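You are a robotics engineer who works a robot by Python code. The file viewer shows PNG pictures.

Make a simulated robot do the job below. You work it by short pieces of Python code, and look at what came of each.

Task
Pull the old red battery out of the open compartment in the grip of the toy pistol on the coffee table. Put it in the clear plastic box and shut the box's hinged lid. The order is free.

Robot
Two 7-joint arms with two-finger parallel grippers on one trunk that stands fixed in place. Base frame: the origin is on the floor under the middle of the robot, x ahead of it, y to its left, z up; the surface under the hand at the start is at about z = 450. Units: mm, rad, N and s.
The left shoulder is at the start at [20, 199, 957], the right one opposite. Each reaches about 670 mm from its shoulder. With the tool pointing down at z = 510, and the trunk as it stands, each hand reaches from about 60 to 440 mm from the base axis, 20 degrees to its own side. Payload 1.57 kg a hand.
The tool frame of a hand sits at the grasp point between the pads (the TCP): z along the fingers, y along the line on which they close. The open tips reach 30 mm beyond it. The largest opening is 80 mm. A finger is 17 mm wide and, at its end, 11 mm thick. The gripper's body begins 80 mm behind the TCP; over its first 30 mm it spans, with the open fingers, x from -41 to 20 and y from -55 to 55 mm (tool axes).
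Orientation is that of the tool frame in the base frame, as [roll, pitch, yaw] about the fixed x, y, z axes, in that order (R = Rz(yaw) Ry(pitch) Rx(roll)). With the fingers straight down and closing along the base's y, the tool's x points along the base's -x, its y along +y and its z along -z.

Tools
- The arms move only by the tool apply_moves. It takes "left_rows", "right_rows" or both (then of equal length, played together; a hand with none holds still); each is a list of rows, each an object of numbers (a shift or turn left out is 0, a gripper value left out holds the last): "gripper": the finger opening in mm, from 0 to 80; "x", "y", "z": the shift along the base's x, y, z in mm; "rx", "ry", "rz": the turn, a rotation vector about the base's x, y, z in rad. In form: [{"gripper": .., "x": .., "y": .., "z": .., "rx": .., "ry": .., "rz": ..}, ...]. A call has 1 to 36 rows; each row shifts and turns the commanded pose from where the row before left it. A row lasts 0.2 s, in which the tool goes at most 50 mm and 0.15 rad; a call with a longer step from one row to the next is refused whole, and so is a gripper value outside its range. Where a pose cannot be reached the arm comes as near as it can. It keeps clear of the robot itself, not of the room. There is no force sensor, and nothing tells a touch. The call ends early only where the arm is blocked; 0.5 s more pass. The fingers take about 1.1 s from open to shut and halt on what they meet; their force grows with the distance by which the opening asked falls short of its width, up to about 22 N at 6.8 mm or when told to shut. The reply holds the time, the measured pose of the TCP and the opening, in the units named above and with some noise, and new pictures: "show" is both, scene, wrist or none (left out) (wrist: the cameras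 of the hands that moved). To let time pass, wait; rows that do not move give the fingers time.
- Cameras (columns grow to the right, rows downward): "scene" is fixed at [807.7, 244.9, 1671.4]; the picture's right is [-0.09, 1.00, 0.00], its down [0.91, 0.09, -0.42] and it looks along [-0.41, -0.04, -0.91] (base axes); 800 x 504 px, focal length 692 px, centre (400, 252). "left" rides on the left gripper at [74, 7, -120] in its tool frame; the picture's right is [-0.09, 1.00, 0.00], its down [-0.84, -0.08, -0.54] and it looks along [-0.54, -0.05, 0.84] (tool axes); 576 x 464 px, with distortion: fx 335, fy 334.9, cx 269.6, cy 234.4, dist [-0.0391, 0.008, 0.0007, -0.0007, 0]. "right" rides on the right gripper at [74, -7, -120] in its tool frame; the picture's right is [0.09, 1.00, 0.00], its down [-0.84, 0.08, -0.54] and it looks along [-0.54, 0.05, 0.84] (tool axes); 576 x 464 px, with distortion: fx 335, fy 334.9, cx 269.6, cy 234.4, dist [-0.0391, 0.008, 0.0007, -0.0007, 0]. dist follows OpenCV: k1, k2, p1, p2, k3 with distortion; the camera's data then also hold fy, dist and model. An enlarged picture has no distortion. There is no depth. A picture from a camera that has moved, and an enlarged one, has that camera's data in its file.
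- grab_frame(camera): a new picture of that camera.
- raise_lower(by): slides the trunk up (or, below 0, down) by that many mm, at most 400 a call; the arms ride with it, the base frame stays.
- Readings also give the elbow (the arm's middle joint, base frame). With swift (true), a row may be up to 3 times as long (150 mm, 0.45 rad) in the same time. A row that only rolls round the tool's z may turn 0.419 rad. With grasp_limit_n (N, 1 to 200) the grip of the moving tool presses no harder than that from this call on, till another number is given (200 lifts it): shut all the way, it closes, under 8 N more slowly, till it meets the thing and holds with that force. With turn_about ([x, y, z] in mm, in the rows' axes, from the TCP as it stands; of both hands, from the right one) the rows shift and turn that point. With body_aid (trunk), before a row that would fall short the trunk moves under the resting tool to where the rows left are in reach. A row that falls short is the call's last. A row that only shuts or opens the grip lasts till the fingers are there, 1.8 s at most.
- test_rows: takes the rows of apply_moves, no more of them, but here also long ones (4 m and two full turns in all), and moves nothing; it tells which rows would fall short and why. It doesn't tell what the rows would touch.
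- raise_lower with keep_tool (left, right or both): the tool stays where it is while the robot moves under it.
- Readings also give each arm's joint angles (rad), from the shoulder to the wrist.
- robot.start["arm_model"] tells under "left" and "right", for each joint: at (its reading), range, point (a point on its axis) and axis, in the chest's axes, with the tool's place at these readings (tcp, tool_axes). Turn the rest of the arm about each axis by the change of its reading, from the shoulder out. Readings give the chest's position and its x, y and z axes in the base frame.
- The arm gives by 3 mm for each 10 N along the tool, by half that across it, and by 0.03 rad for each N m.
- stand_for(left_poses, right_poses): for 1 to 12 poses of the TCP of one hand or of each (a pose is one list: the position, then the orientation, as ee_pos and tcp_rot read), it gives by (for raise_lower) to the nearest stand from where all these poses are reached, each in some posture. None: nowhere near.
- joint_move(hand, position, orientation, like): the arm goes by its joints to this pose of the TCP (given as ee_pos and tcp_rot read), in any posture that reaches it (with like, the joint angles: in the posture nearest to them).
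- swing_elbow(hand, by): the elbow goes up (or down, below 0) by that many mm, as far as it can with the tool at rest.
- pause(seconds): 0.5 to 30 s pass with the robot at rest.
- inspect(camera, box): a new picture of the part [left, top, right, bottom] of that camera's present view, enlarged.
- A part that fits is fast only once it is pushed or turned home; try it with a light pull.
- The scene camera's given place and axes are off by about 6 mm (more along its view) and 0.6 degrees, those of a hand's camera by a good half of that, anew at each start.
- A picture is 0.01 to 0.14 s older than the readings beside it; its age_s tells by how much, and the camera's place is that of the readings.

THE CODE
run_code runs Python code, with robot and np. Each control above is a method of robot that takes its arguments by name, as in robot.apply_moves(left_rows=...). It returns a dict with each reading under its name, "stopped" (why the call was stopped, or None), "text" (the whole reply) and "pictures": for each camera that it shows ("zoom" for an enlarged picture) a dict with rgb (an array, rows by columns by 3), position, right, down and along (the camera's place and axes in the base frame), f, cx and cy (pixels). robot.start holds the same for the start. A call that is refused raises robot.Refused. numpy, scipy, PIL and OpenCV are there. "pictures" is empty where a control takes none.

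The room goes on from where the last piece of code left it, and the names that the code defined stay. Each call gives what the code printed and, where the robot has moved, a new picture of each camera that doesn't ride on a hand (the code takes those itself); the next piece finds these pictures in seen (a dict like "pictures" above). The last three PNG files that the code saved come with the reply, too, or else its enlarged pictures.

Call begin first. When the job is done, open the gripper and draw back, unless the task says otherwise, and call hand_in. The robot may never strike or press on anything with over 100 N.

Request:
begin()

```text
The code runs in /workdir/runs/start0.
time_s: 0.0
left_ee_pos: [246.6, 359.5, 778.8]
left_tcp_rot: [3.141, 0.0, -3.141]
left_width: 80.0
left_joint angles: [-0.035, 1.468, 0.246, 2.073, 1.581, -1.805, 0.49]
left_elbow: [44.1, 437.3, 938.1]
right_ee_pos: [348.3, 25.0, 827.7]
right_tcp_rot: [-3.141, -0.001, -3.141]
right_width: 80.0
right_joint angles: [1.587, -0.03, -1.23, 1.239, 1.471, -1.897, 1.257]
right_elbow: [260.4, -165.4, 968.0]
trunk travel left (down, up): [-332.0, 908.0]
chest position: [-1.1, 0.0, 957.2]
chest axes: [[1.0, 0.0, 0.0], [0.0, 1.0, 0.0], [0.0, 0.0, 1.0]]
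at 0 s; pictures: scene
```

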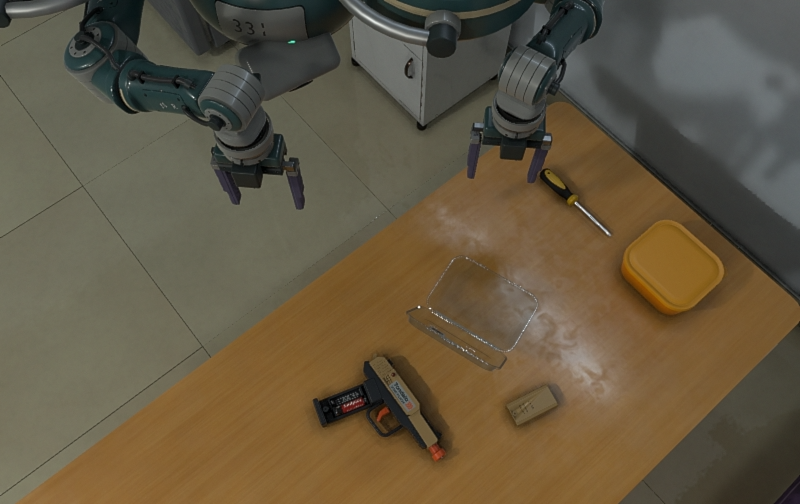

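```python
from PIL import Image
import cv2, json
print(robot.start.keys())
print(robot.start['arm_model'])
def save(p,n):
    Image.fromarray(p['rgb']).save(n)
a=robot.inspect(camera='scene',box=[300,340,460,470]); save(a['pictures']['zoom'],'a.png')
b=robot.inspect(camera='scene',box=[390,240,560,390]); save(b['pictures']['zoom'],'b.png')
print(a['text'])
print({k:v for k,v in a['pictures']['zoom'].items() if k!='rgb'})
```

```text
dict_keys(['stopped', 'text', 'time_s', 'left_ee_pos', 'left_tcp_rot', 'left_width', 'left_joint angles', 'left_elbow', 'right_ee_pos', 'right_tcp_rot', 'right_width', 'right_joint angles', 'right_elbow', 'trunk travel left (down, up)', 'chest position', 'chest axes', 'pictures', 'arm_model'])
{'left': {'at': [-0.03543, 1.46782, 0.24592, 2.07415, 1.58109, -1.8045, 0.49079], 'range': [[-1.15192, 2.96706], [-0.40143, 2.56563], [-2.56563, 2.56563], [0.03491, 2.51327], [-2.86234, 2.86234], [-2.00713, 2.00713], [-3.00197, 3.00197]], 'point': [[20.0, 137.8, 0.0], [20.0, 198.9, 0.0], [19.7, 270.3, -7.4], [44.7, 437.5, -19.2], [117.7, 428.3, -2.5], [246.6, 359.6, 32.2], [246.5, 359.6, -22.8]], 'axis': [[0.0, -1.0, 0.0], [0.9994, 0.0, -0.0354], [0.0036, -0.9947, 0.1028], [0.209, -0.0998, -0.9728], [-0.8584, 0.4579, -0.2314], [-0.4706, -0.8823, 0.0], [0.0002, -0.0001, 1.0]], 'slides': [False, False, False, False, False, False, False], 'tcp': [246.5, 359.6, -177.8], 'tool_axes': [[-1.0, -0.0007, 0.0002], [-0.0007, 1.0, 0.0001], [-0.0002, 0.0001, -1.0]]}, 'right': {'at': [1.5872, -0.03037, -1.23028, 1.23918, 1.47219, -1.89717, 1.25646], 'range': [[-1.15192, 2.96706], [-0.40143, 2.56563], [-2.56563, 2.56563], [0.03491, 2.51327], [-2.86234, 2.86234], [-2.00713, 2.00713], [-3.00197, 3.00197]], 'point': [[20.0, -137.8, 0.0], [20.0, -198.9, 0.0], [91.7, -196.8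, 1.2], [258.2, -167.0, 12.7], [303.9, -110.7, 32.9], [347.9, 24.6, 81.0], [348.0, 24.6, 26.0]], 'axis': [[0.0, -1.0, 0.0], [0.0164, 0.0, -0.9999], [0.9994, 0.0303, 0.0164], [-0.0054, -0.3338, 0.9426], [0.2931, 0.9007, 0.3207], [0.9509, -0.3096, 0.0003], [0.0003, 0.0, -1.0]], 'slides': [False, False, False, False, False, False, False], 'tcp': [348.0, 24.6, -129.0], 'tool_axes': [[-1.0, 0.0004, -0.0003], [0.0004, 1.0, 0.0], [0.0003, 0.0, -1.0]]}}
3.88 times; it has an f, cx and cy of its own
{'position': array([ 807.7,  244.9, 1671.4]), 'right': array([-0.0948,  0.9955,  0.    ]), 'down': array([ 0.9055,  0.0863, -0.4155]), 'along': array([-0.4137, -0.0394, -0.9096]), 'f': 2684.2, 'cx': 477.5, 'cy': -341.2, 'age_s': 0.031}
at 0 s; pictures: a.png, b.png
```

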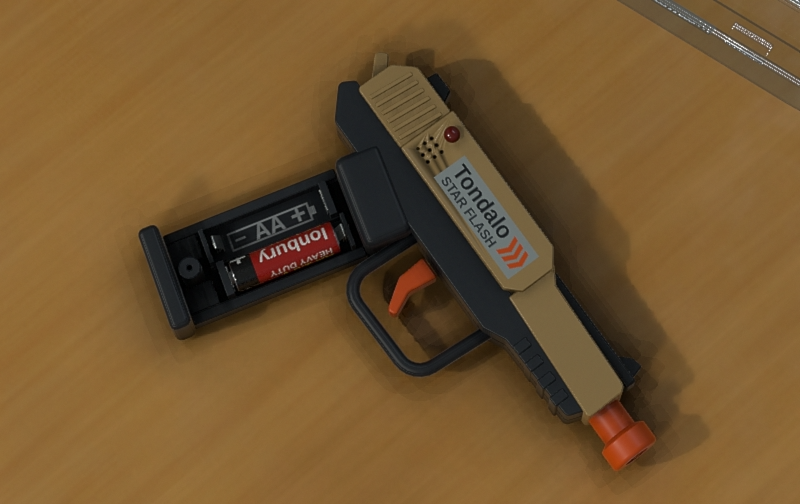

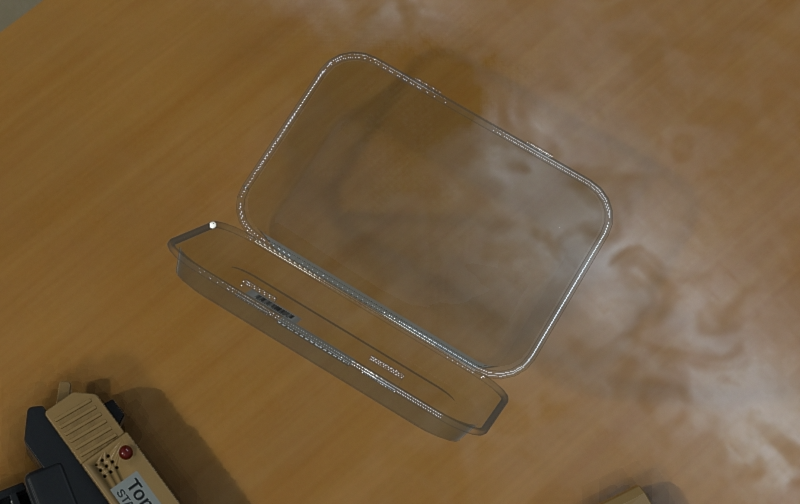

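```python
from scipy.spatial.transform import Rotation as Rot
np.set_printoptions(precision=2,suppress=True)
def ray(p,u,v):
    if 'dist' in p and p.get('dist') is not None:
        K=np.array([[p['f'],0,p['cx']],[0,p.get('fy',p['f']),p['cy']],[0,0,1.]])
        x,y=cv2.undistortPoints(np.array([[[u,v]]],float),K,np.array(p['dist'],float))[0,0]
    else:
        x=(u-p['cx'])/p['f']; y=(v-p['cy'])/p['f']
    d=np.array(p['along'])+x*np.array(p['right'])+y*np.array(p['down'])
    return np.array(p['position'],float), d/np.linalg.norm(d)
def hit(p,u,v,z):
    o,d=ray(p,u,v); return o+d*(z-o[2])/d[2]
def proj(p,P):
    d=np.array(P,float)-np.array(p['position']); x=d@p['right']/(d@p['along']); y=d@p['down']/(d@p['along'])
    if 'dist' in p and p.get('dist') is not None:
        k1,k2,p1,p2,k3=p['dist']; r=x*x+y*y; s=1+k1*r+k2*r*r+k3*r**3
        x,y=x*s+2*p1*x*y+p2*(r+2*x*x), y*s+p1*(r+2*y*y)+2*p2*x*y
        return np.array([x*p['f']+p['cx'],y*p.get('fy',p['f'])+p['cy']])
    return np.array([x*p['f']+p['cx'],y*p['f']+p['cy']])
def tri(obs):
    A=np.zeros((3,3));B=np.zeros(3);rs=[]
    for p,u,v in obs:
        o,d=ray(p,u,v);M=np.eye(3)-np.outer(d,d);A+=M;B+=M@o;rs.append((M,o))
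    P=np.linalg.solve(A,B)
    return P,np.array([np.linalg.norm(M@(P-o)) for M,o in rs])
pa=a['pictures']['zoom'];pb=b['pictures']['zoom']
for n,u,v in [('bat-',232,274),('bat+',345,235),('muzzle',635,460),('butt',160,282),('rear',380,60)]:
    print(n,hit(pa,u,v,470))
for u,v in [(345,40),(625,195),(515,390),(225,215)]:
    print(hit(pb,u,v,485))
for h in ['left','right']:
    r=robot.grab_frame(camera=h); p=r['pictures'][h]; save(p,h+'.png'); print({k:v for k,v in p.items() if k!='rgb'})
```

```text
bat- [571.57 112.58 470.  ]
bat+ [549.52 160.68 470.  ]
muzzle [634.53 296.94 470.  ]
butt [578.12  81.16 470.  ]
rear [467.8  167.43 470.  ]
[257.45 303.46 485.  ]
[335.63 460.68 485.  ]
[450.66 404.33 485.  ]
[367.8  244.94 485.  ]
{'position': array([171.5, 365.6, 899.4]), 'right': array([ 0.09,  1.  , -0.  ]), 'down': array([ 0.84, -0.08,  0.54]), 'along': array([ 0.54, -0.05, -0.84]), 'f': 335.0, 'cx': 269.6, 'cy': 234.4, 'fy': 334.9, 'dist': array([-0.04,  0.01,  0.  , -0.  ,  0.  ]), 'model': 'radial', 'age_s': 0.048}
{'position': array([273.8,  17.6, 948.8]), 'right': array([-0.09,  1.  , -0.  ]), 'down': array([0.84, 0.08, 0.54]), 'along': array([ 0.54,  0.05, -0.84]), 'f': 335.0, 'cx': 269.6, 'cy': 234.4, 'fy': 334.9, 'dist': array([-0.04,  0.01,  0.  , -0.  ,  0.  ]), 'model': 'radial', 'age_s': 0.029}
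at 0 s; pictures: left.png, right.png
```

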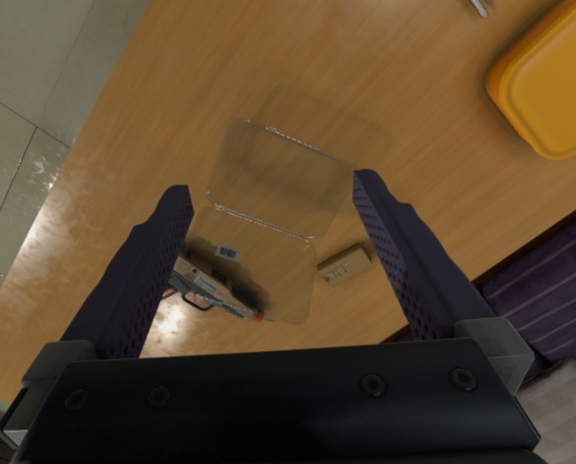

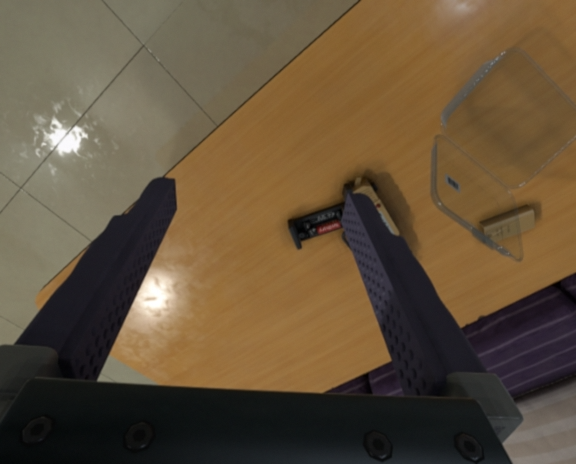

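```python
def zoom(cam,box,n=None):
    r=robot.inspect(camera=cam,box=[int(round(x)) for x in box]); p=r['pictures']['zoom']
    if n: save(p,n)
    return p
z1=zoom('scene',[305,370,385,435],'a.png')
z2=zoom('right',[280,170,400,270],'b.png')
z3=zoom('right',[410,30,576,280],'c.png')
print(robot.stand_for(left_poses=[[560,137,470,np.pi,0,np.pi]])['text'])
```

```text
by: None
at 0 s; pictures: scene, a.png, b.png, c.png
```

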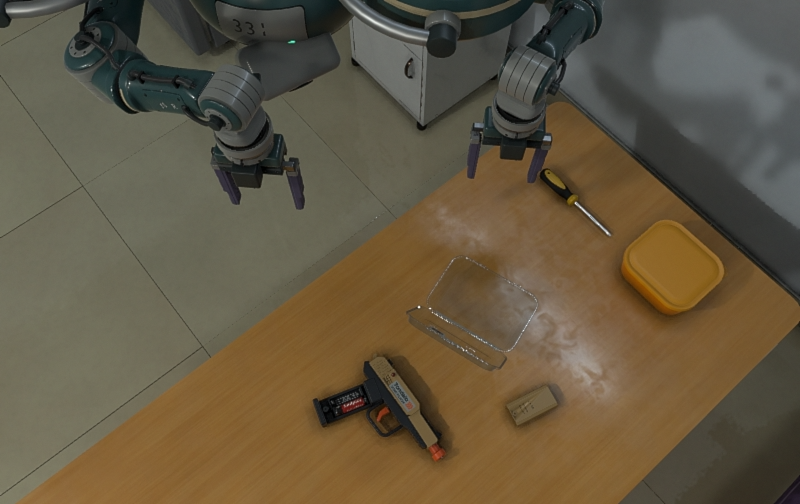

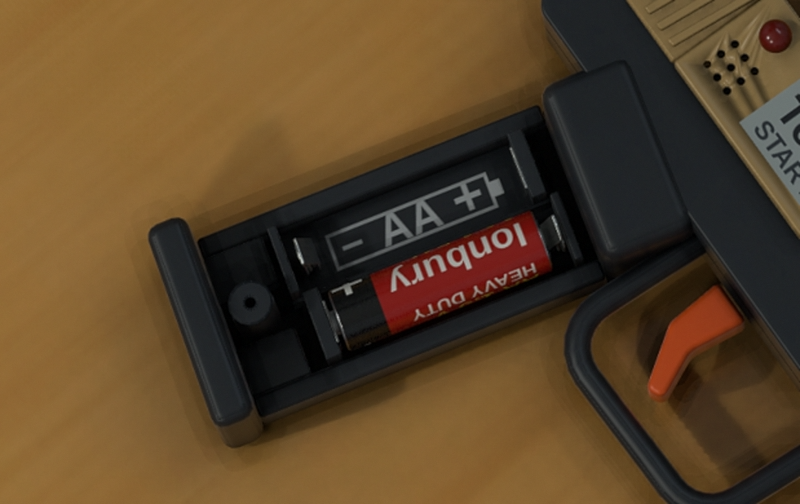

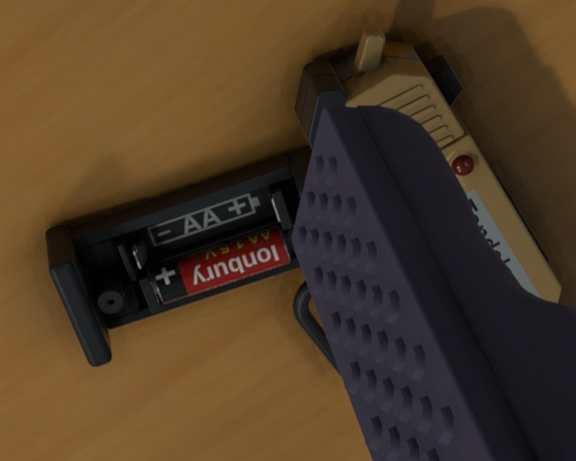

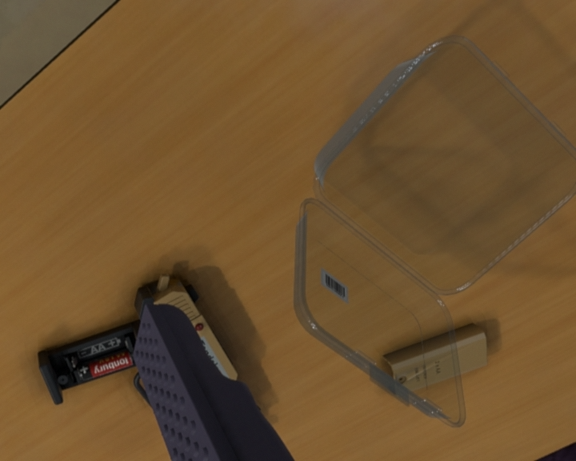

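```python
from scipy.optimize import least_squares
AM=robot.start['arm_model']
def fk(h,q,chest=np.array([-1.1,0,957.2])):
    m=AM[h]; R=np.eye(3); t=np.zeros(3); pts=[]
    for i in range(7):
        p=np.array(m['point'][i]); ax=np.array(m['axis'][i]); ax=ax/np.linalg.norm(ax)
        pts.append(R@p+t+chest)
        Ri=Rot.from_rotvec(ax*(q[i]-m['at'][i])).as_matrix()
        t=R@(p-Ri@p)+t; R=R@Ri
    return R@np.array(m['tcp'])+t+chest, R@np.array(m['tool_axes']).T, np.array(pts)
for h in ['left','right']:
    q=list(AM[h]['at'])
    for e in [0.035,0.1,0.2,0.3,0.5,0.7]:
        q[3]=e; P,R,pts=fk(h,q); print(h,e,np.linalg.norm(pts[5]-pts[1]), np.linalg.norm(P-pts[5]))
ps=seen['scene']
for u,v in [(30,500),(300,300),(555,95),(799,300),(620,500)]: print(hit(ps,u,v,450))
# triangulate
print(tri([(z1,251,302),(z2,112,301)]))
print(tri([(z1,777,36),(z2,462,165)]))
print(tri([(z1,347,292),(z2,167,275)]))
print(tri([(z1,471,195),(z2,238,205)]))
```

```text
left 0.035 460.9332946801125 210.0000238095225
left 0.1 462.13287290451126 210.0000238095225
left 0.2 463.0265138942866 210.0000238095225
left 0.3 462.7646221750348 210.00002380952247
left 0.5 458.7797713373908 210.00002380952247
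left 0.7 450.2183260098568 210.00002380952262
right 0.035 460.84816573909114 210.00002380952245
right 0.1 462.04318591321345 210.00002380952256
right 0.2 462.93002390493604 210.00002380952253
right 0.3 462.66159790460966 210.00002380952256
right 0.5 458.6645499816175 210.0000238095225
right 0.7 450.092173210061 210.00002380952256
[ 763.02 -378.78  450.  ]
[368.76  14.27 450.  ]
[-151.34  490.39  450.  ]
[279.84 948.07 450.  ]
[669.81 600.11 450.  ]
(array([571.96,  97.04, 481.64]), array([2.26, 2.26]))
(array([502.67, 206.6 , 487.67]), array([2.1, 2.1]))
(array([565.49, 117.02, 471.36]), array([2.61, 2.61]))
(array([539.2 , 140.48, 461.43]), array([2.09, 2.09]))
at 0 s; pictures: none, as the robot has not moved
```

```python
S={}
def upd(r):
    for k,v in r.items():
        if k not in('pictures','text'): S[k]=v
    return r
upd(robot.start)
def Rm(e): return Rot.from_euler('xyz',e).as_matrix()
def eul(R): return Rot.from_matrix(R).as_euler('xyz')
def pose(h): return np.array(S[h+'_ee_pos'],float),Rm(S[h+'_tcp_rot'])
CMD={h:pose(h) for h in('left','right')}
def sync(*hs):
    for h in hs or ('left','right'): CMD[h]=pose(h)
def frame(z,y=None,x=None):
    z=np.array(z,float);z/=np.linalg.norm(z)
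    if y is not None:
        y=np.array(y,float);y-=z*(y@z);y/=np.linalg.norm(y);x=np.cross(y,z)
    else:
        x=np.array(x,float);x-=z*(x@z);x/=np.linalg.norm(x);y=np.cross(z,x)
    return np.c_[x,y,z]
def mkrows(P0,R0,P,R,step=30,astep=0.1,n=None):
    d=np.array(P,float)-P0; rv=Rot.from_matrix(R@R0.T).as_rotvec()
    n=n or max(1,int(np.ceil(np.linalg.norm(d)/step)),int(np.ceil(np.linalg.norm(rv)/astep)))
    return [dict(x=float(d[0]/n),y=float(d[1]/n),z=float(d[2]/n),rx=float(rv[0]/n),ry=float(rv[1]/n),rz=float(rv[2]/n)) for i in range(n)]
def status(h):
    P,R=pose(h)
    print(h,'t',S['time_s'],'pos',P,'err',P-CMD[h][0],'rerr',np.degrees(Rot.from_matrix(R@CMD[h][1].T).as_rotvec()),'w',S[h+'_width'],'q',S[h+'_joint angles'],'elb',S[h+'_elbow'],'chest',S['chest position'][2],'stopped',S['stopped'])
def path(h,wps,step=30,astep=0.1,grip=None,test=False,**kw):
    P0,R0=CMD[h]; rows=[]
    for P,R in wps:
        R=R0 if R is None else R; P=P0 if P is None else np.array(P,float)
        rows+=mkrows(P0,R0,P,R,step,astep); P0,R0=P,R
    if grip is not None: rows[0]['gripper']=grip
    if test:
        r=robot.test_rows(**{h+'_rows':rows}); print(r['text']); return r
    for i in range(0,len(rows),36):
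        r=upd(robot.apply_moves(**{h+'_rows':rows[i:i+36]},**kw))
        if r['stopped']: break
    CMD[h]=(P0,R0); status(h)
    if r['stopped']: print(r['text']); sync(h)
    return r
def go(h,P=None,R=None,**kw): return path(h,[(P,R)],**kw)
def grip(h,w,**kw):
    r=upd(robot.apply_moves(**{h+'_rows':[dict(gripper=w)]},**kw)); status(h); return r
def cam(h,n=None):
    p=robot.grab_frame(camera=h)['pictures'][h]
    if n: save(p,n)
    return p
def zoomat(c,P,half,n=None,asp=None):
    p=cam(c); u,v=proj(p,P); H,W=p['rgb'].shape[:2]; hv=half*H/W
    u=np.clip(u,half,W-half); v=np.clip(v,hv,H-hv)
    return zoom(c,[u-half,v-hv,u+half,v+hv],n)
def ik(h,P,R,q0=None,cz=None):
    m=AM[h]; lo=np.array(m['range'])[:,0]+0.03; hi=np.array(m['range'])[:,1]-0.03
    q0=np.clip(np.array(S[h+'_joint angles'] if q0 is None else q0),lo+1e-3,hi-1e-3)
    ch=np.array(S['chest position'],float)
    if cz: ch[2]=cz
    def f(q):
        p,r,_=fk(h,q,ch); return np.r_[p-P,200*Rot.from_matrix(r@R.T).as_rotvec(),0.3*(q-q0)]
    s=least_squares(f,q0,bounds=(lo,hi)); return s.x,np.linalg.norm(s.fun[:6]),fk(h,s.x,ch)[2]
r=upd(robot.raise_lower(by=-130)); print(r['text']); sync()
def tilt(az,t): # tool z leaning toward azimuth az by t (deg)
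    az,t=np.radians([az,t]); return np.array([np.sin(t)*np.cos(az),np.sin(t)*np.sin(az),-np.cos(t)])
R1=frame(tilt(25,20),x=[-0.909,-0.417,0])
go('right',[450,80,590],R1,test=True)
print(ik('right',np.array([450,80,590]),R1))
```

```text
time_s: 2.2
left_ee_pos: [246.8, 358.3, 649.6]
left_tcp_rot: [3.141, 0.0, -3.141]
left_width: 80.0
left_joint angles: [-0.035, 1.473, 0.243, 2.073, 1.583, -1.799, 0.49]
left_elbow: [42.7, 440.4, 809.7]
right_ee_pos: [347.6, 24.3, 699.5]
right_tcp_rot: [-3.141, -0.001, -3.141]
right_width: 80.0
right_joint angles: [1.588, -0.03, -1.23, 1.239, 1.473, -1.897, 1.257]
right_elbow: [257.6, -166.4, 838.8]
trunk travel left (down, up): [-202.0, 1038.0]
chest position: [-0.5, -0.7, 827.7]
chest axes: [[1.0, 0.0, 0.0001], [0.0, 1.0, 0.0001], [-0.0001, -0.0001, 1.0]]
every row is in reach
(array([ 1.42, -0.21, -1.47,  0.8 ,  1.17, -1.27,  0.61]), np.float64(0.0015843248316279317), array([[  19.5 , -138.5 ,  827.7 ],
       [  19.5 , -199.6 ,  827.7 ],
       [  88.77, -184.41,  816.87],
       [ 245.37, -123.25,  795.  ],
       [ 304.7 ,  -77.31,  789.  ],
       [ 384.87,   49.68,  787.33],
       [ 401.99,   57.61,  735.67]]))
at 2 s; pictures: scene
```

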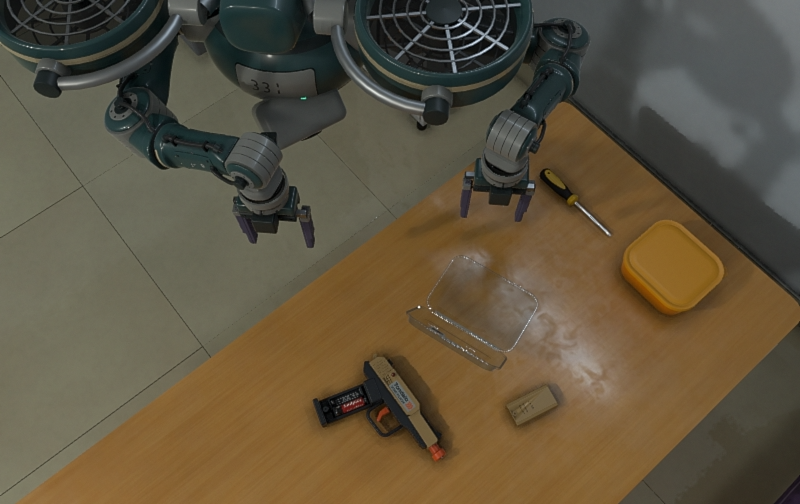

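```python
B0=np.array([558,137,470.])
v1=zoomat('right',B0,48,'a.png')
go('right',[450,80,590],R1)
w2=cam('right','b.png')
v2=zoomat('right',B0,60,'c.png')
```

```text
right t 3.9 pos [448.   81.1 589. ] err [-2.   1.1 -1. ] rerr [-0.1  -0.17  0.25] w 80.0 q [1.37, -0.216, -1.44, 0.805, 1.11, -1.267, 0.607] elb [242.7, -122.6, 795.4] chest 837.5 stopped None
at 4 s; pictures: scene, a.png, b.png, c.png
```

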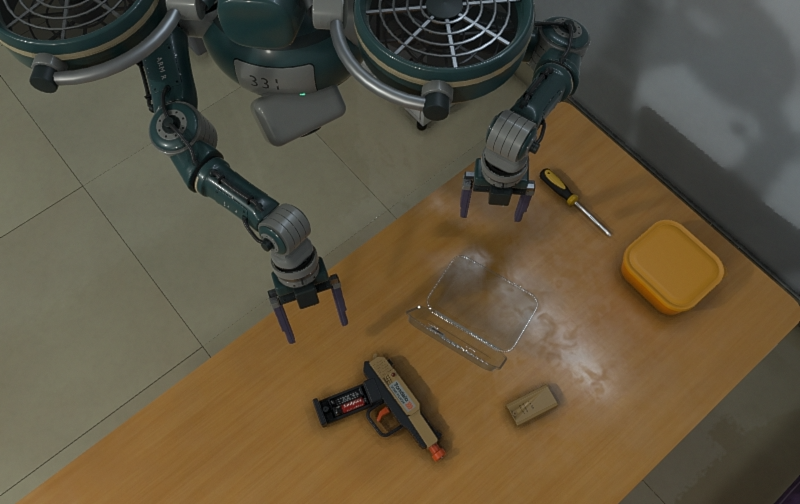

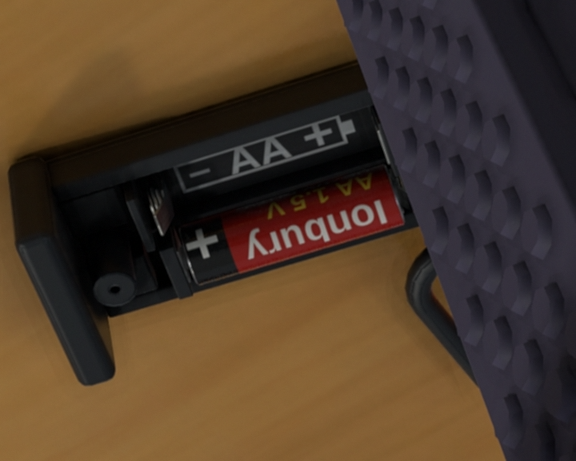

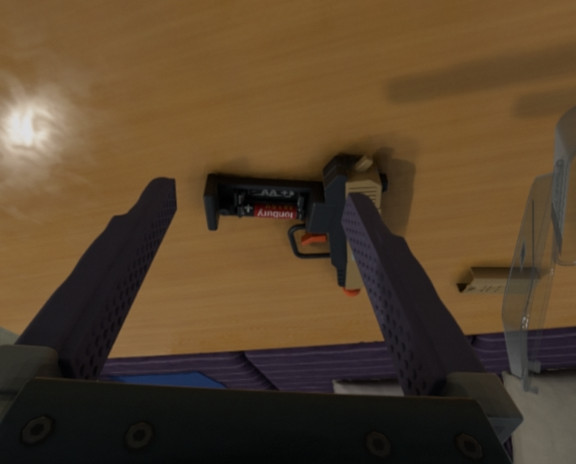

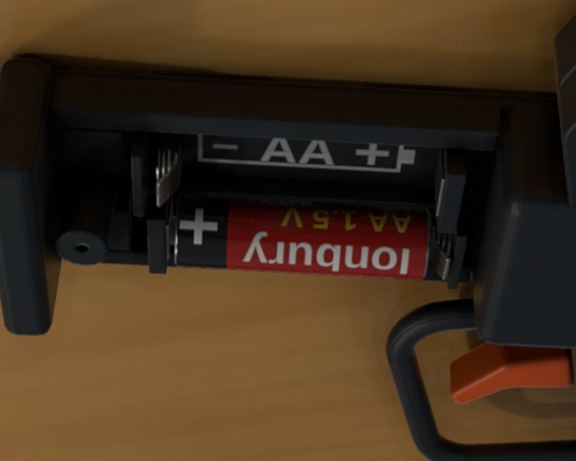

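```python
pts={'boss':[(251,302),(112,301),(115,290),(82,247)],'b+':[(347,290),(167,275),(203,243),(199,226)],'f+':[(471,195),(238,205),(318,135),(373,154)],'f-':[(352,246),(164,235),(199,174),(225,147)]}
for k,v in pts.items():
    o=[(p,*uv) for p,uv in zip([z1,z2,v1,v2],v)]
    print(k,tri(o),tri(o[1:]))
R2=frame(tilt(25,35),x=[0.417,-0.909,0])
P2=np.array([520,50,570.])
print(ik('right',P2,R2)[:2])
go('right',P2,R2,test=True)
```

```text
boss (array([571.37,  98.31, 481.21]), array([3.68, 0.89, 1.16, 2.09])) (array([570.39,  99.3 , 481.8 ]), array([0.58, 0.91, 0.88]))
b+ (array([564.38, 118.37, 471.52]), array([4.16, 1.  , 1.5 , 2.32])) (array([562.72, 119.22, 472.86]), array([0.76, 1.15, 0.91]))
f+ (array([538.4 , 141.63, 461.78]), array([3.49, 0.72, 1.19, 2.3 ])) (array([535.45, 141.4 , 465.19]), array([0.76, 1.1 , 0.83]))
f- (array([552.63, 116.82, 461.4 ]), array([3.83, 0.97, 1.54, 2.52])) (array([552.61, 118.18, 460.76]), array([1.16, 1.28, 1.33]))
(array([ 1.36, -0.11, -1.63,  0.73,  1.14, -0.84, -1.  ]), np.float64(0.0027478073056634742))
every row is in reach
at 4 s; pictures: scene
```

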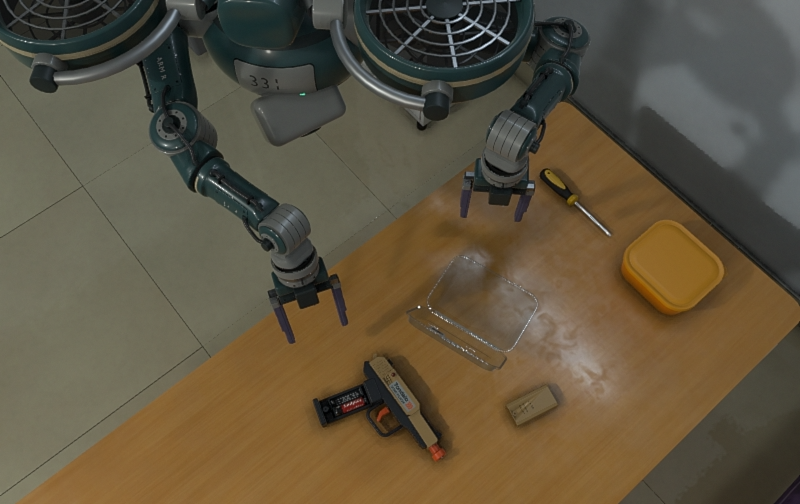

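```python
go('right',P2,R2)
w3=cam('right','b.png')
v3=zoomat('right',B0,65,'c.png')
```

```text
right t 7.5 pos [521.1  50.5 570.6] err [1.1 0.5 0.6] rerr [-0.03  0.07  0.32] w 80.0 q [1.335, -0.11, -1.578, 0.724, 1.094, -0.86, -1.025] elb [248.2, -149.5, 779.2] chest 837.5 stopped None
at 8 s; pictures: scene, b.png, c.png
```

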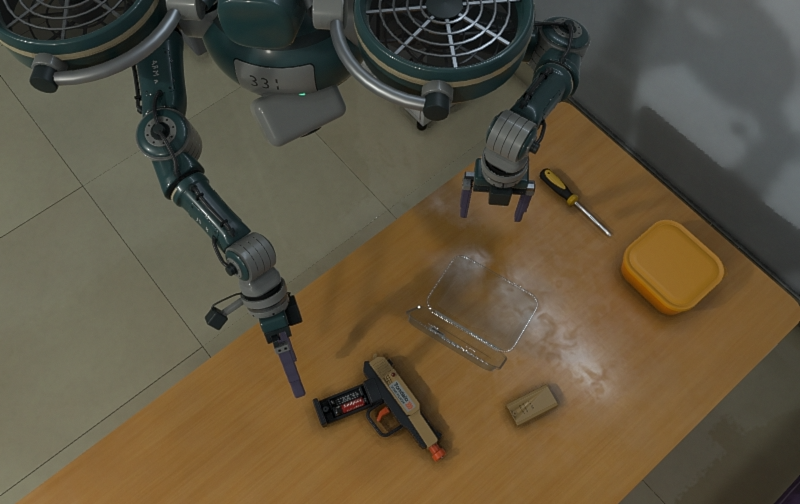

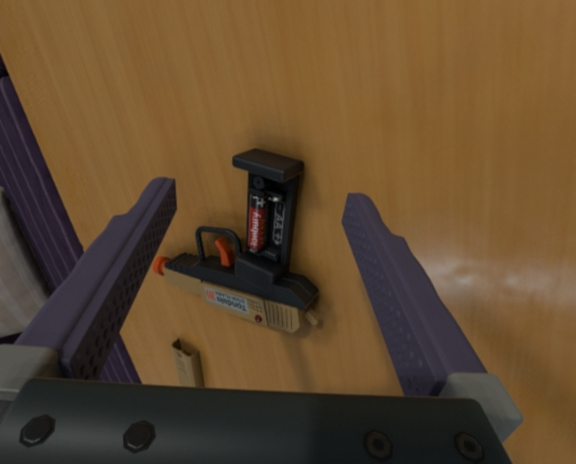

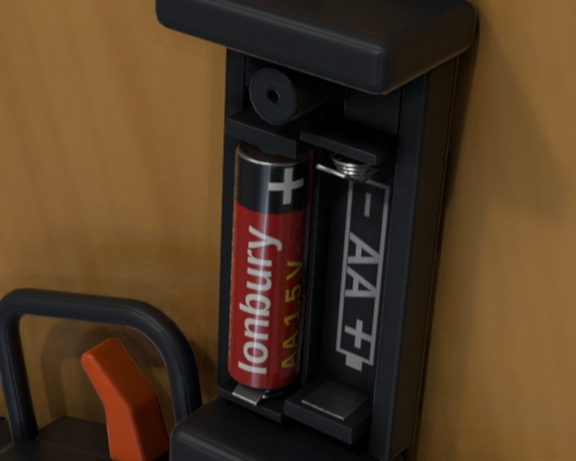

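```python
def enh(p,n,s=2,g=0.5,crop=None):
    im=p['rgb'].astype(np.float32)/255
    if crop: im=im[crop[1]:crop[3],crop[0]:crop[2]]
    im=cv2.resize(im,None,fx=s,fy=s,interpolation=cv2.INTER_CUBIC)
    im=(np.clip(im,0,1)**g*255).astype(np.uint8); Image.fromarray(im).save(n); return im
enh(v2,'a.png');enh(v3,'b.png');enh(z1,'c.png',s=2,crop=(120,60,700,480))
```

```text
at 8 s; pictures: a.png, b.png, c.png
```

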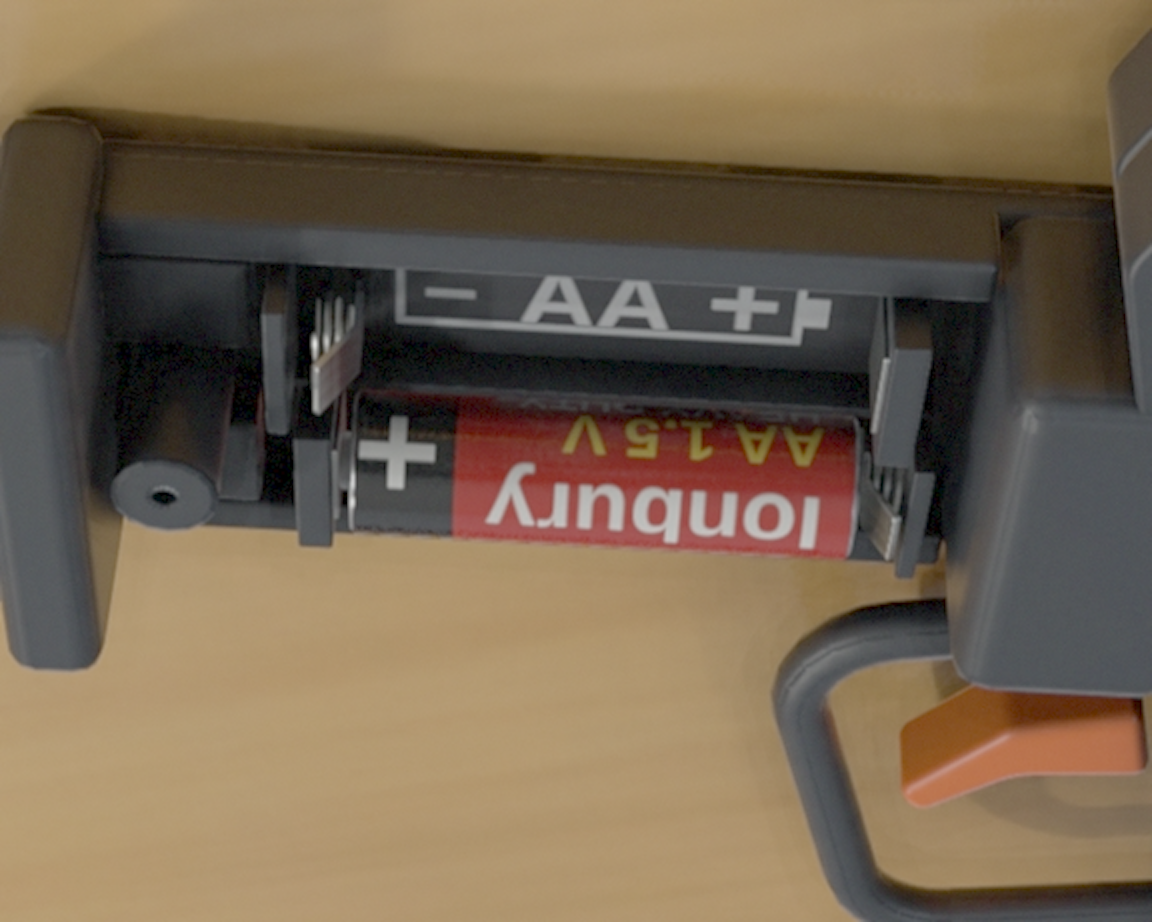

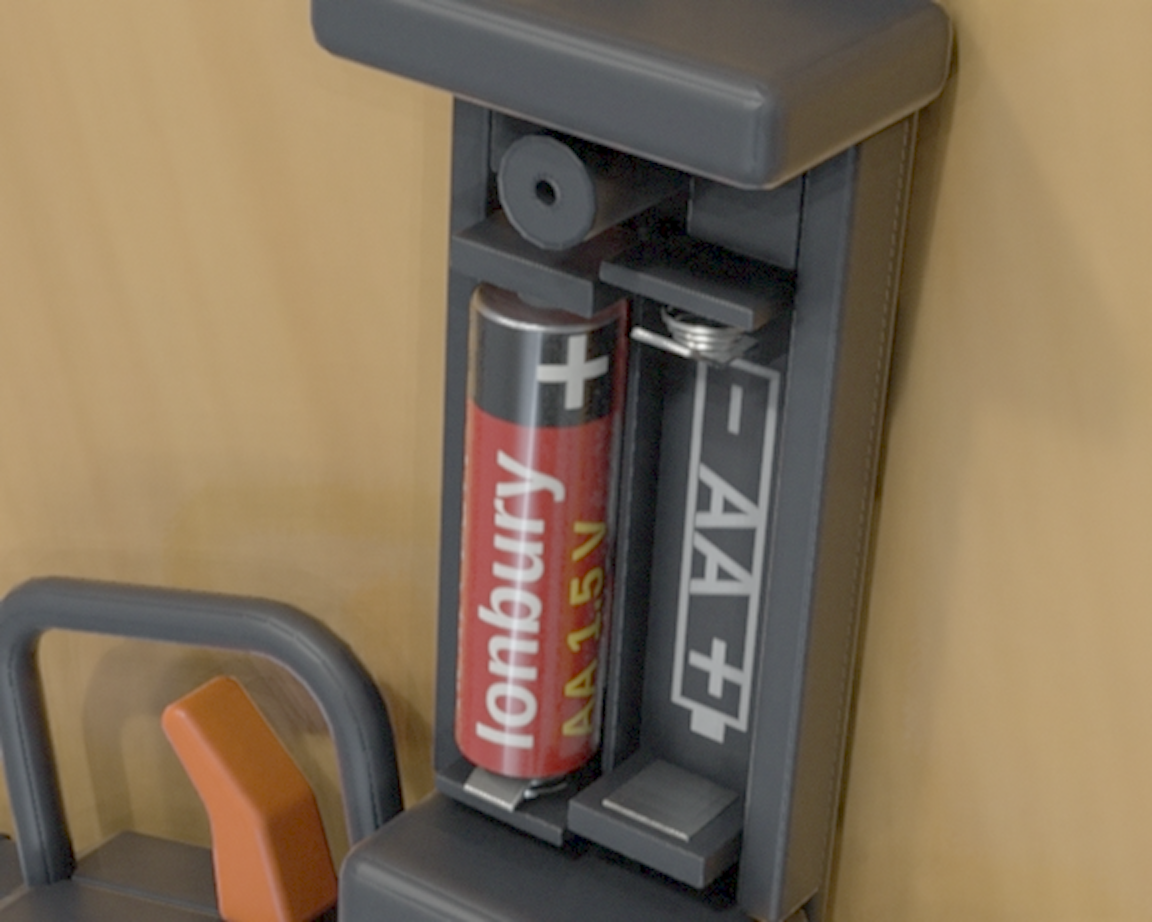

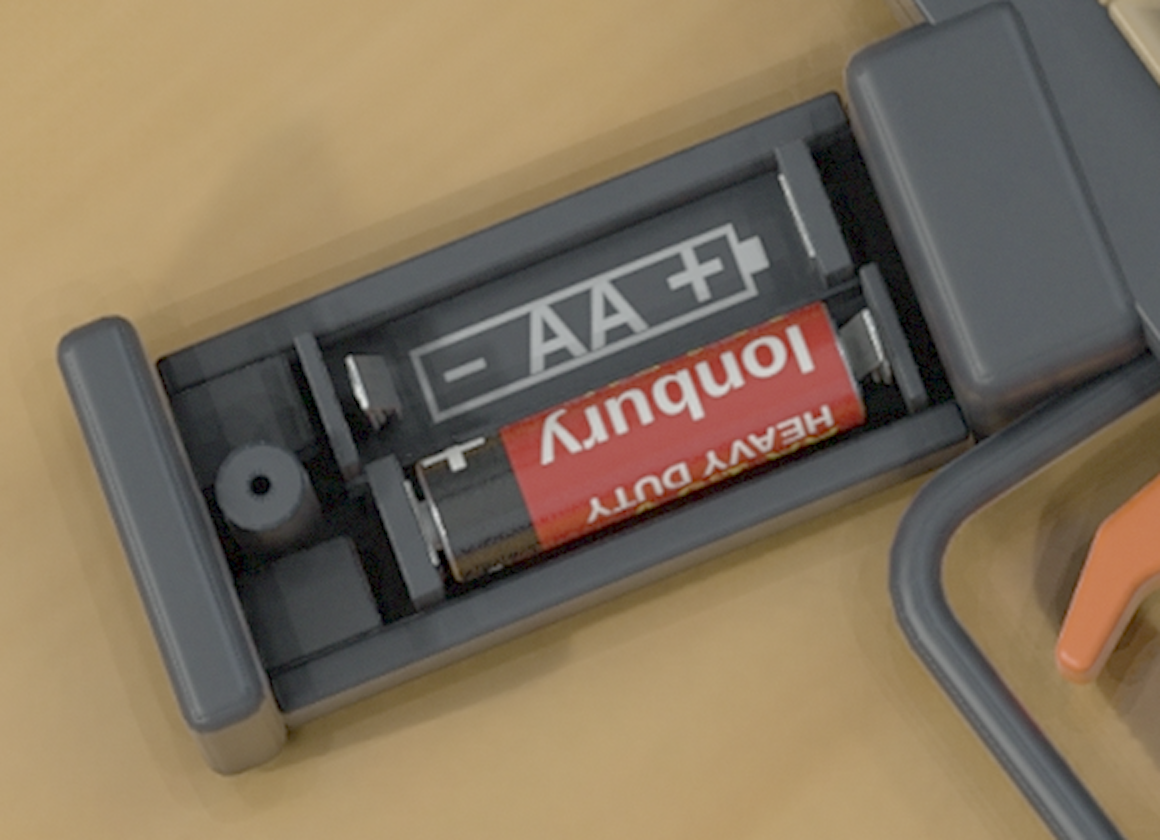

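```python
VIEWS={'z1':(z1,'scene'),'z2':(z2,'right'),'v1':(v1,'right'),'v2':(v2,'right'),'v3':(v3,'right')}
OBS={}
def ob(name,view,u,v,s=1,off=(0,0)):
    OBS.setdefault(name,{})[view]=(u/s+off[0],v/s+off[1])
def ob3(name,a=None,b=None,c=None):
    if a: ob(name,'v2',*a,s=2)
    if b: ob(name,'v3',*b,s=2)
    if c: ob(name,'z1',*c,s=2,off=(120,60))
ob3('boss',(163,495),(545,191),(260,485)); ob('boss','z2',112,301); ob('boss','v1',115,290)
ob3('b+',(397,452),(575,372),(455,455)); ob('b+','z2',167,275); ob('b+','v1',203,243)
ob3('f+',(746,308),(719,668),(696,274)); ob('f+','z2',238,205); ob('f+','v1',318,135)
ob3('f-',(451,294),(736,409),(464,371)); ob('f-','z2',164,235); ob('f-','v1',199,174)
ob3('fc+',(800,343),(674,699),(755,293))
ob3('ep1',(897,350),(704,862),(777,148)); ob3('ep2',(932,350),(702,887),(803,140)); ob3('ep3',(912,467),(570,825),(850,260)); ob3('ep4',(876,466),(570,800),(822,272))
ob3('bp1',(298,440),(592,283),(367,463)); ob3('bp2',(333,440),(591,316),(393,453)); ob3('bp3',(333,546),(452,265),(441,570)); ob3('bp4',(299,545),(455,237),(413,583))
ob3('nwi',(993,301),None,(848,122)); ob3('nwo',(997,265),(780,920),(837,92))
ob3('I_top',(806,547),(478,738),(808,368)); ob3('I_bot',(812,496),(532,742),(792,328))
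CAL={'scene':np.zeros(6),'left':np.zeros(6),'right':np.zeros(6)}
def corr(p,c):
    c=CAL[c] if isinstance(c,str) else c
    A=np.c_[p['right'],p['down'],p['along']]; U,_,Vt=np.linalg.svd(A); A=U@Vt
    A2=A@Rot.from_rotvec(c[3:]).as_matrix(); q=dict(p)
    q['position']=np.array(p['position'])+A@c[:3]; q['right'],q['down'],q['along']=A2.T
    return q
PT={}; VC={}
def bundle(verbose=True):
    names=[n for n in OBS if len(OBS[n])>=2]; cams=['scene','left','right']; vs=list(VIEWS)
    x0=np.r_[np.zeros(18+6*len(vs)),np.concatenate([tri([(VIEWS[v][0],*uv) for v,uv in OBS[n].items()])[0] for n in names])]
    sg={'scene':np.r_[4,4,7,[0.007]*3],'left':np.r_[2,2,3,[0.004]*3],'right':np.r_[2,2,3,[0.004]*3]}
    sv=np.r_[[0.3]*3,[0.001]*3]; k=18+6*len(vs)
    def f(x):
        cs={c:x[6*i:6*i+6]*sg[c] for i,c in enumerate(cams)}
        ps={v:corr(VIEWS[v][0],cs[VIEWS[v][1]]+(VIEWS[v][1]!='scene')*x[18+6*i:24+6*i]*sv) for i,v in enumerate(vs)}
        res=[x[:k]]
        for i,n in enumerate(names):
            for v,uv in OBS[n].items(): res.append((proj(ps[v],x[k+3*i:k+3+3*i])-uv)/1.0)
        f.cs=cs; f.ps=ps
        return np.concatenate(res)
    s=least_squares(f,x0,loss='soft_l1',f_scale=2); f(s.x); CAL.update(f.cs); VC.update(f.ps)
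    for i,n in enumerate(names):
        PT[n]=s.x[k+3*i:k+3+3*i]
        if verbose: print(n,PT[n],np.array([np.linalg.norm(proj(VC[v],PT[n])-uv) for v,uv in OBS[n].items()]))
    for c in cams: print(c,CAL[c][:3],np.degrees(CAL[c][3:]))
bundle()
```

```text
boss [566.57 102.15 483.92] [0.95 0.97 1.15 0.39 0.49]
b+ [559.24 122.04 474.44] [1.01 1.36 1.19 0.66 0.59]
f+ [534.39 145.24 463.78] [1.1  0.48 0.48 1.25 0.6 ]
f- [547.71 120.66 463.99] [0.65 1.03 0.65 2.55 0.54]
fc+ [535.98 152.26 463.77] [0.21 0.24 0.16]
ep1 [521.95 153.64 475.31] [0.23 0.45 0.36]
ep2 [520.62 156.51 474.97] [0.21 0.54 0.7 ]
ep3 [534.14 163.36 475.53] [1.13 1.95 1.03]
ep4 [535.69 160.42 475.73] [0.64 0.78 0.5 ]
bp1 [561.6  112.54 475.68] [0.57 0.44 0.37]
bp2 [560.12 115.38 475.49] [0.97 0.35 0.9 ]
bp3 [573.27 122.08 476.2 ] [0.43 3.07 3.17]
bp4 [574.6  119.15 476.36] [0.26 1.01 1.56]
nwi [516.93 160.88 469.55] [0.06 0.08]
nwo [513.56 159.01 468.57] [0.94 1.11 0.96]
I_top [546.68 160.16 478.16] [1.53 3.4  1.34]
I_bot [542.18 157.74 476.12] [0.86 0.87 0.36]
scene [ 1.67 -0.74 -0.85] [ 0.24  0.29 -0.  ]
left [-0.  0.  0.] [-0.  0.  0.]
right [2.31 0.12 0.06] [ 0.14  0.19 -0.13]
at 8 s; pictures: none, as the robot has not moved
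```

```python
go('right',[420,60,620],frame(tilt(80,25),x=[-0.2,-1,0]),test=True)
go('right',[420,60,620],frame(tilt(80,25),x=[-0.2,-1,0]))
w4=cam('right'); 
v4=zoomat('right',[400,310,540],130); enh(v4,'a.png',g=0.8)
l1=cam('left'); enh(l1,'b.png',g=0.8)
s1=zoom('scene',[395,245,555,380]); enh(s1,'c.png',s=1.5,g=0.7)
```

```text
every row is in reach
right t 9.8 pos [421.2  59.6 621.4] err [ 1.2 -0.4  1.4] rerr [-0.03  0.21 -0.07] w 80.0 q [1.356, 0.07, -1.265, 1.066, 1.436, -1.323, -0.442] elb [257.7, -190.8, 791.0] chest 832.5 stopped None
at 10 s; pictures: scene, a.png, b.png, c.png
```

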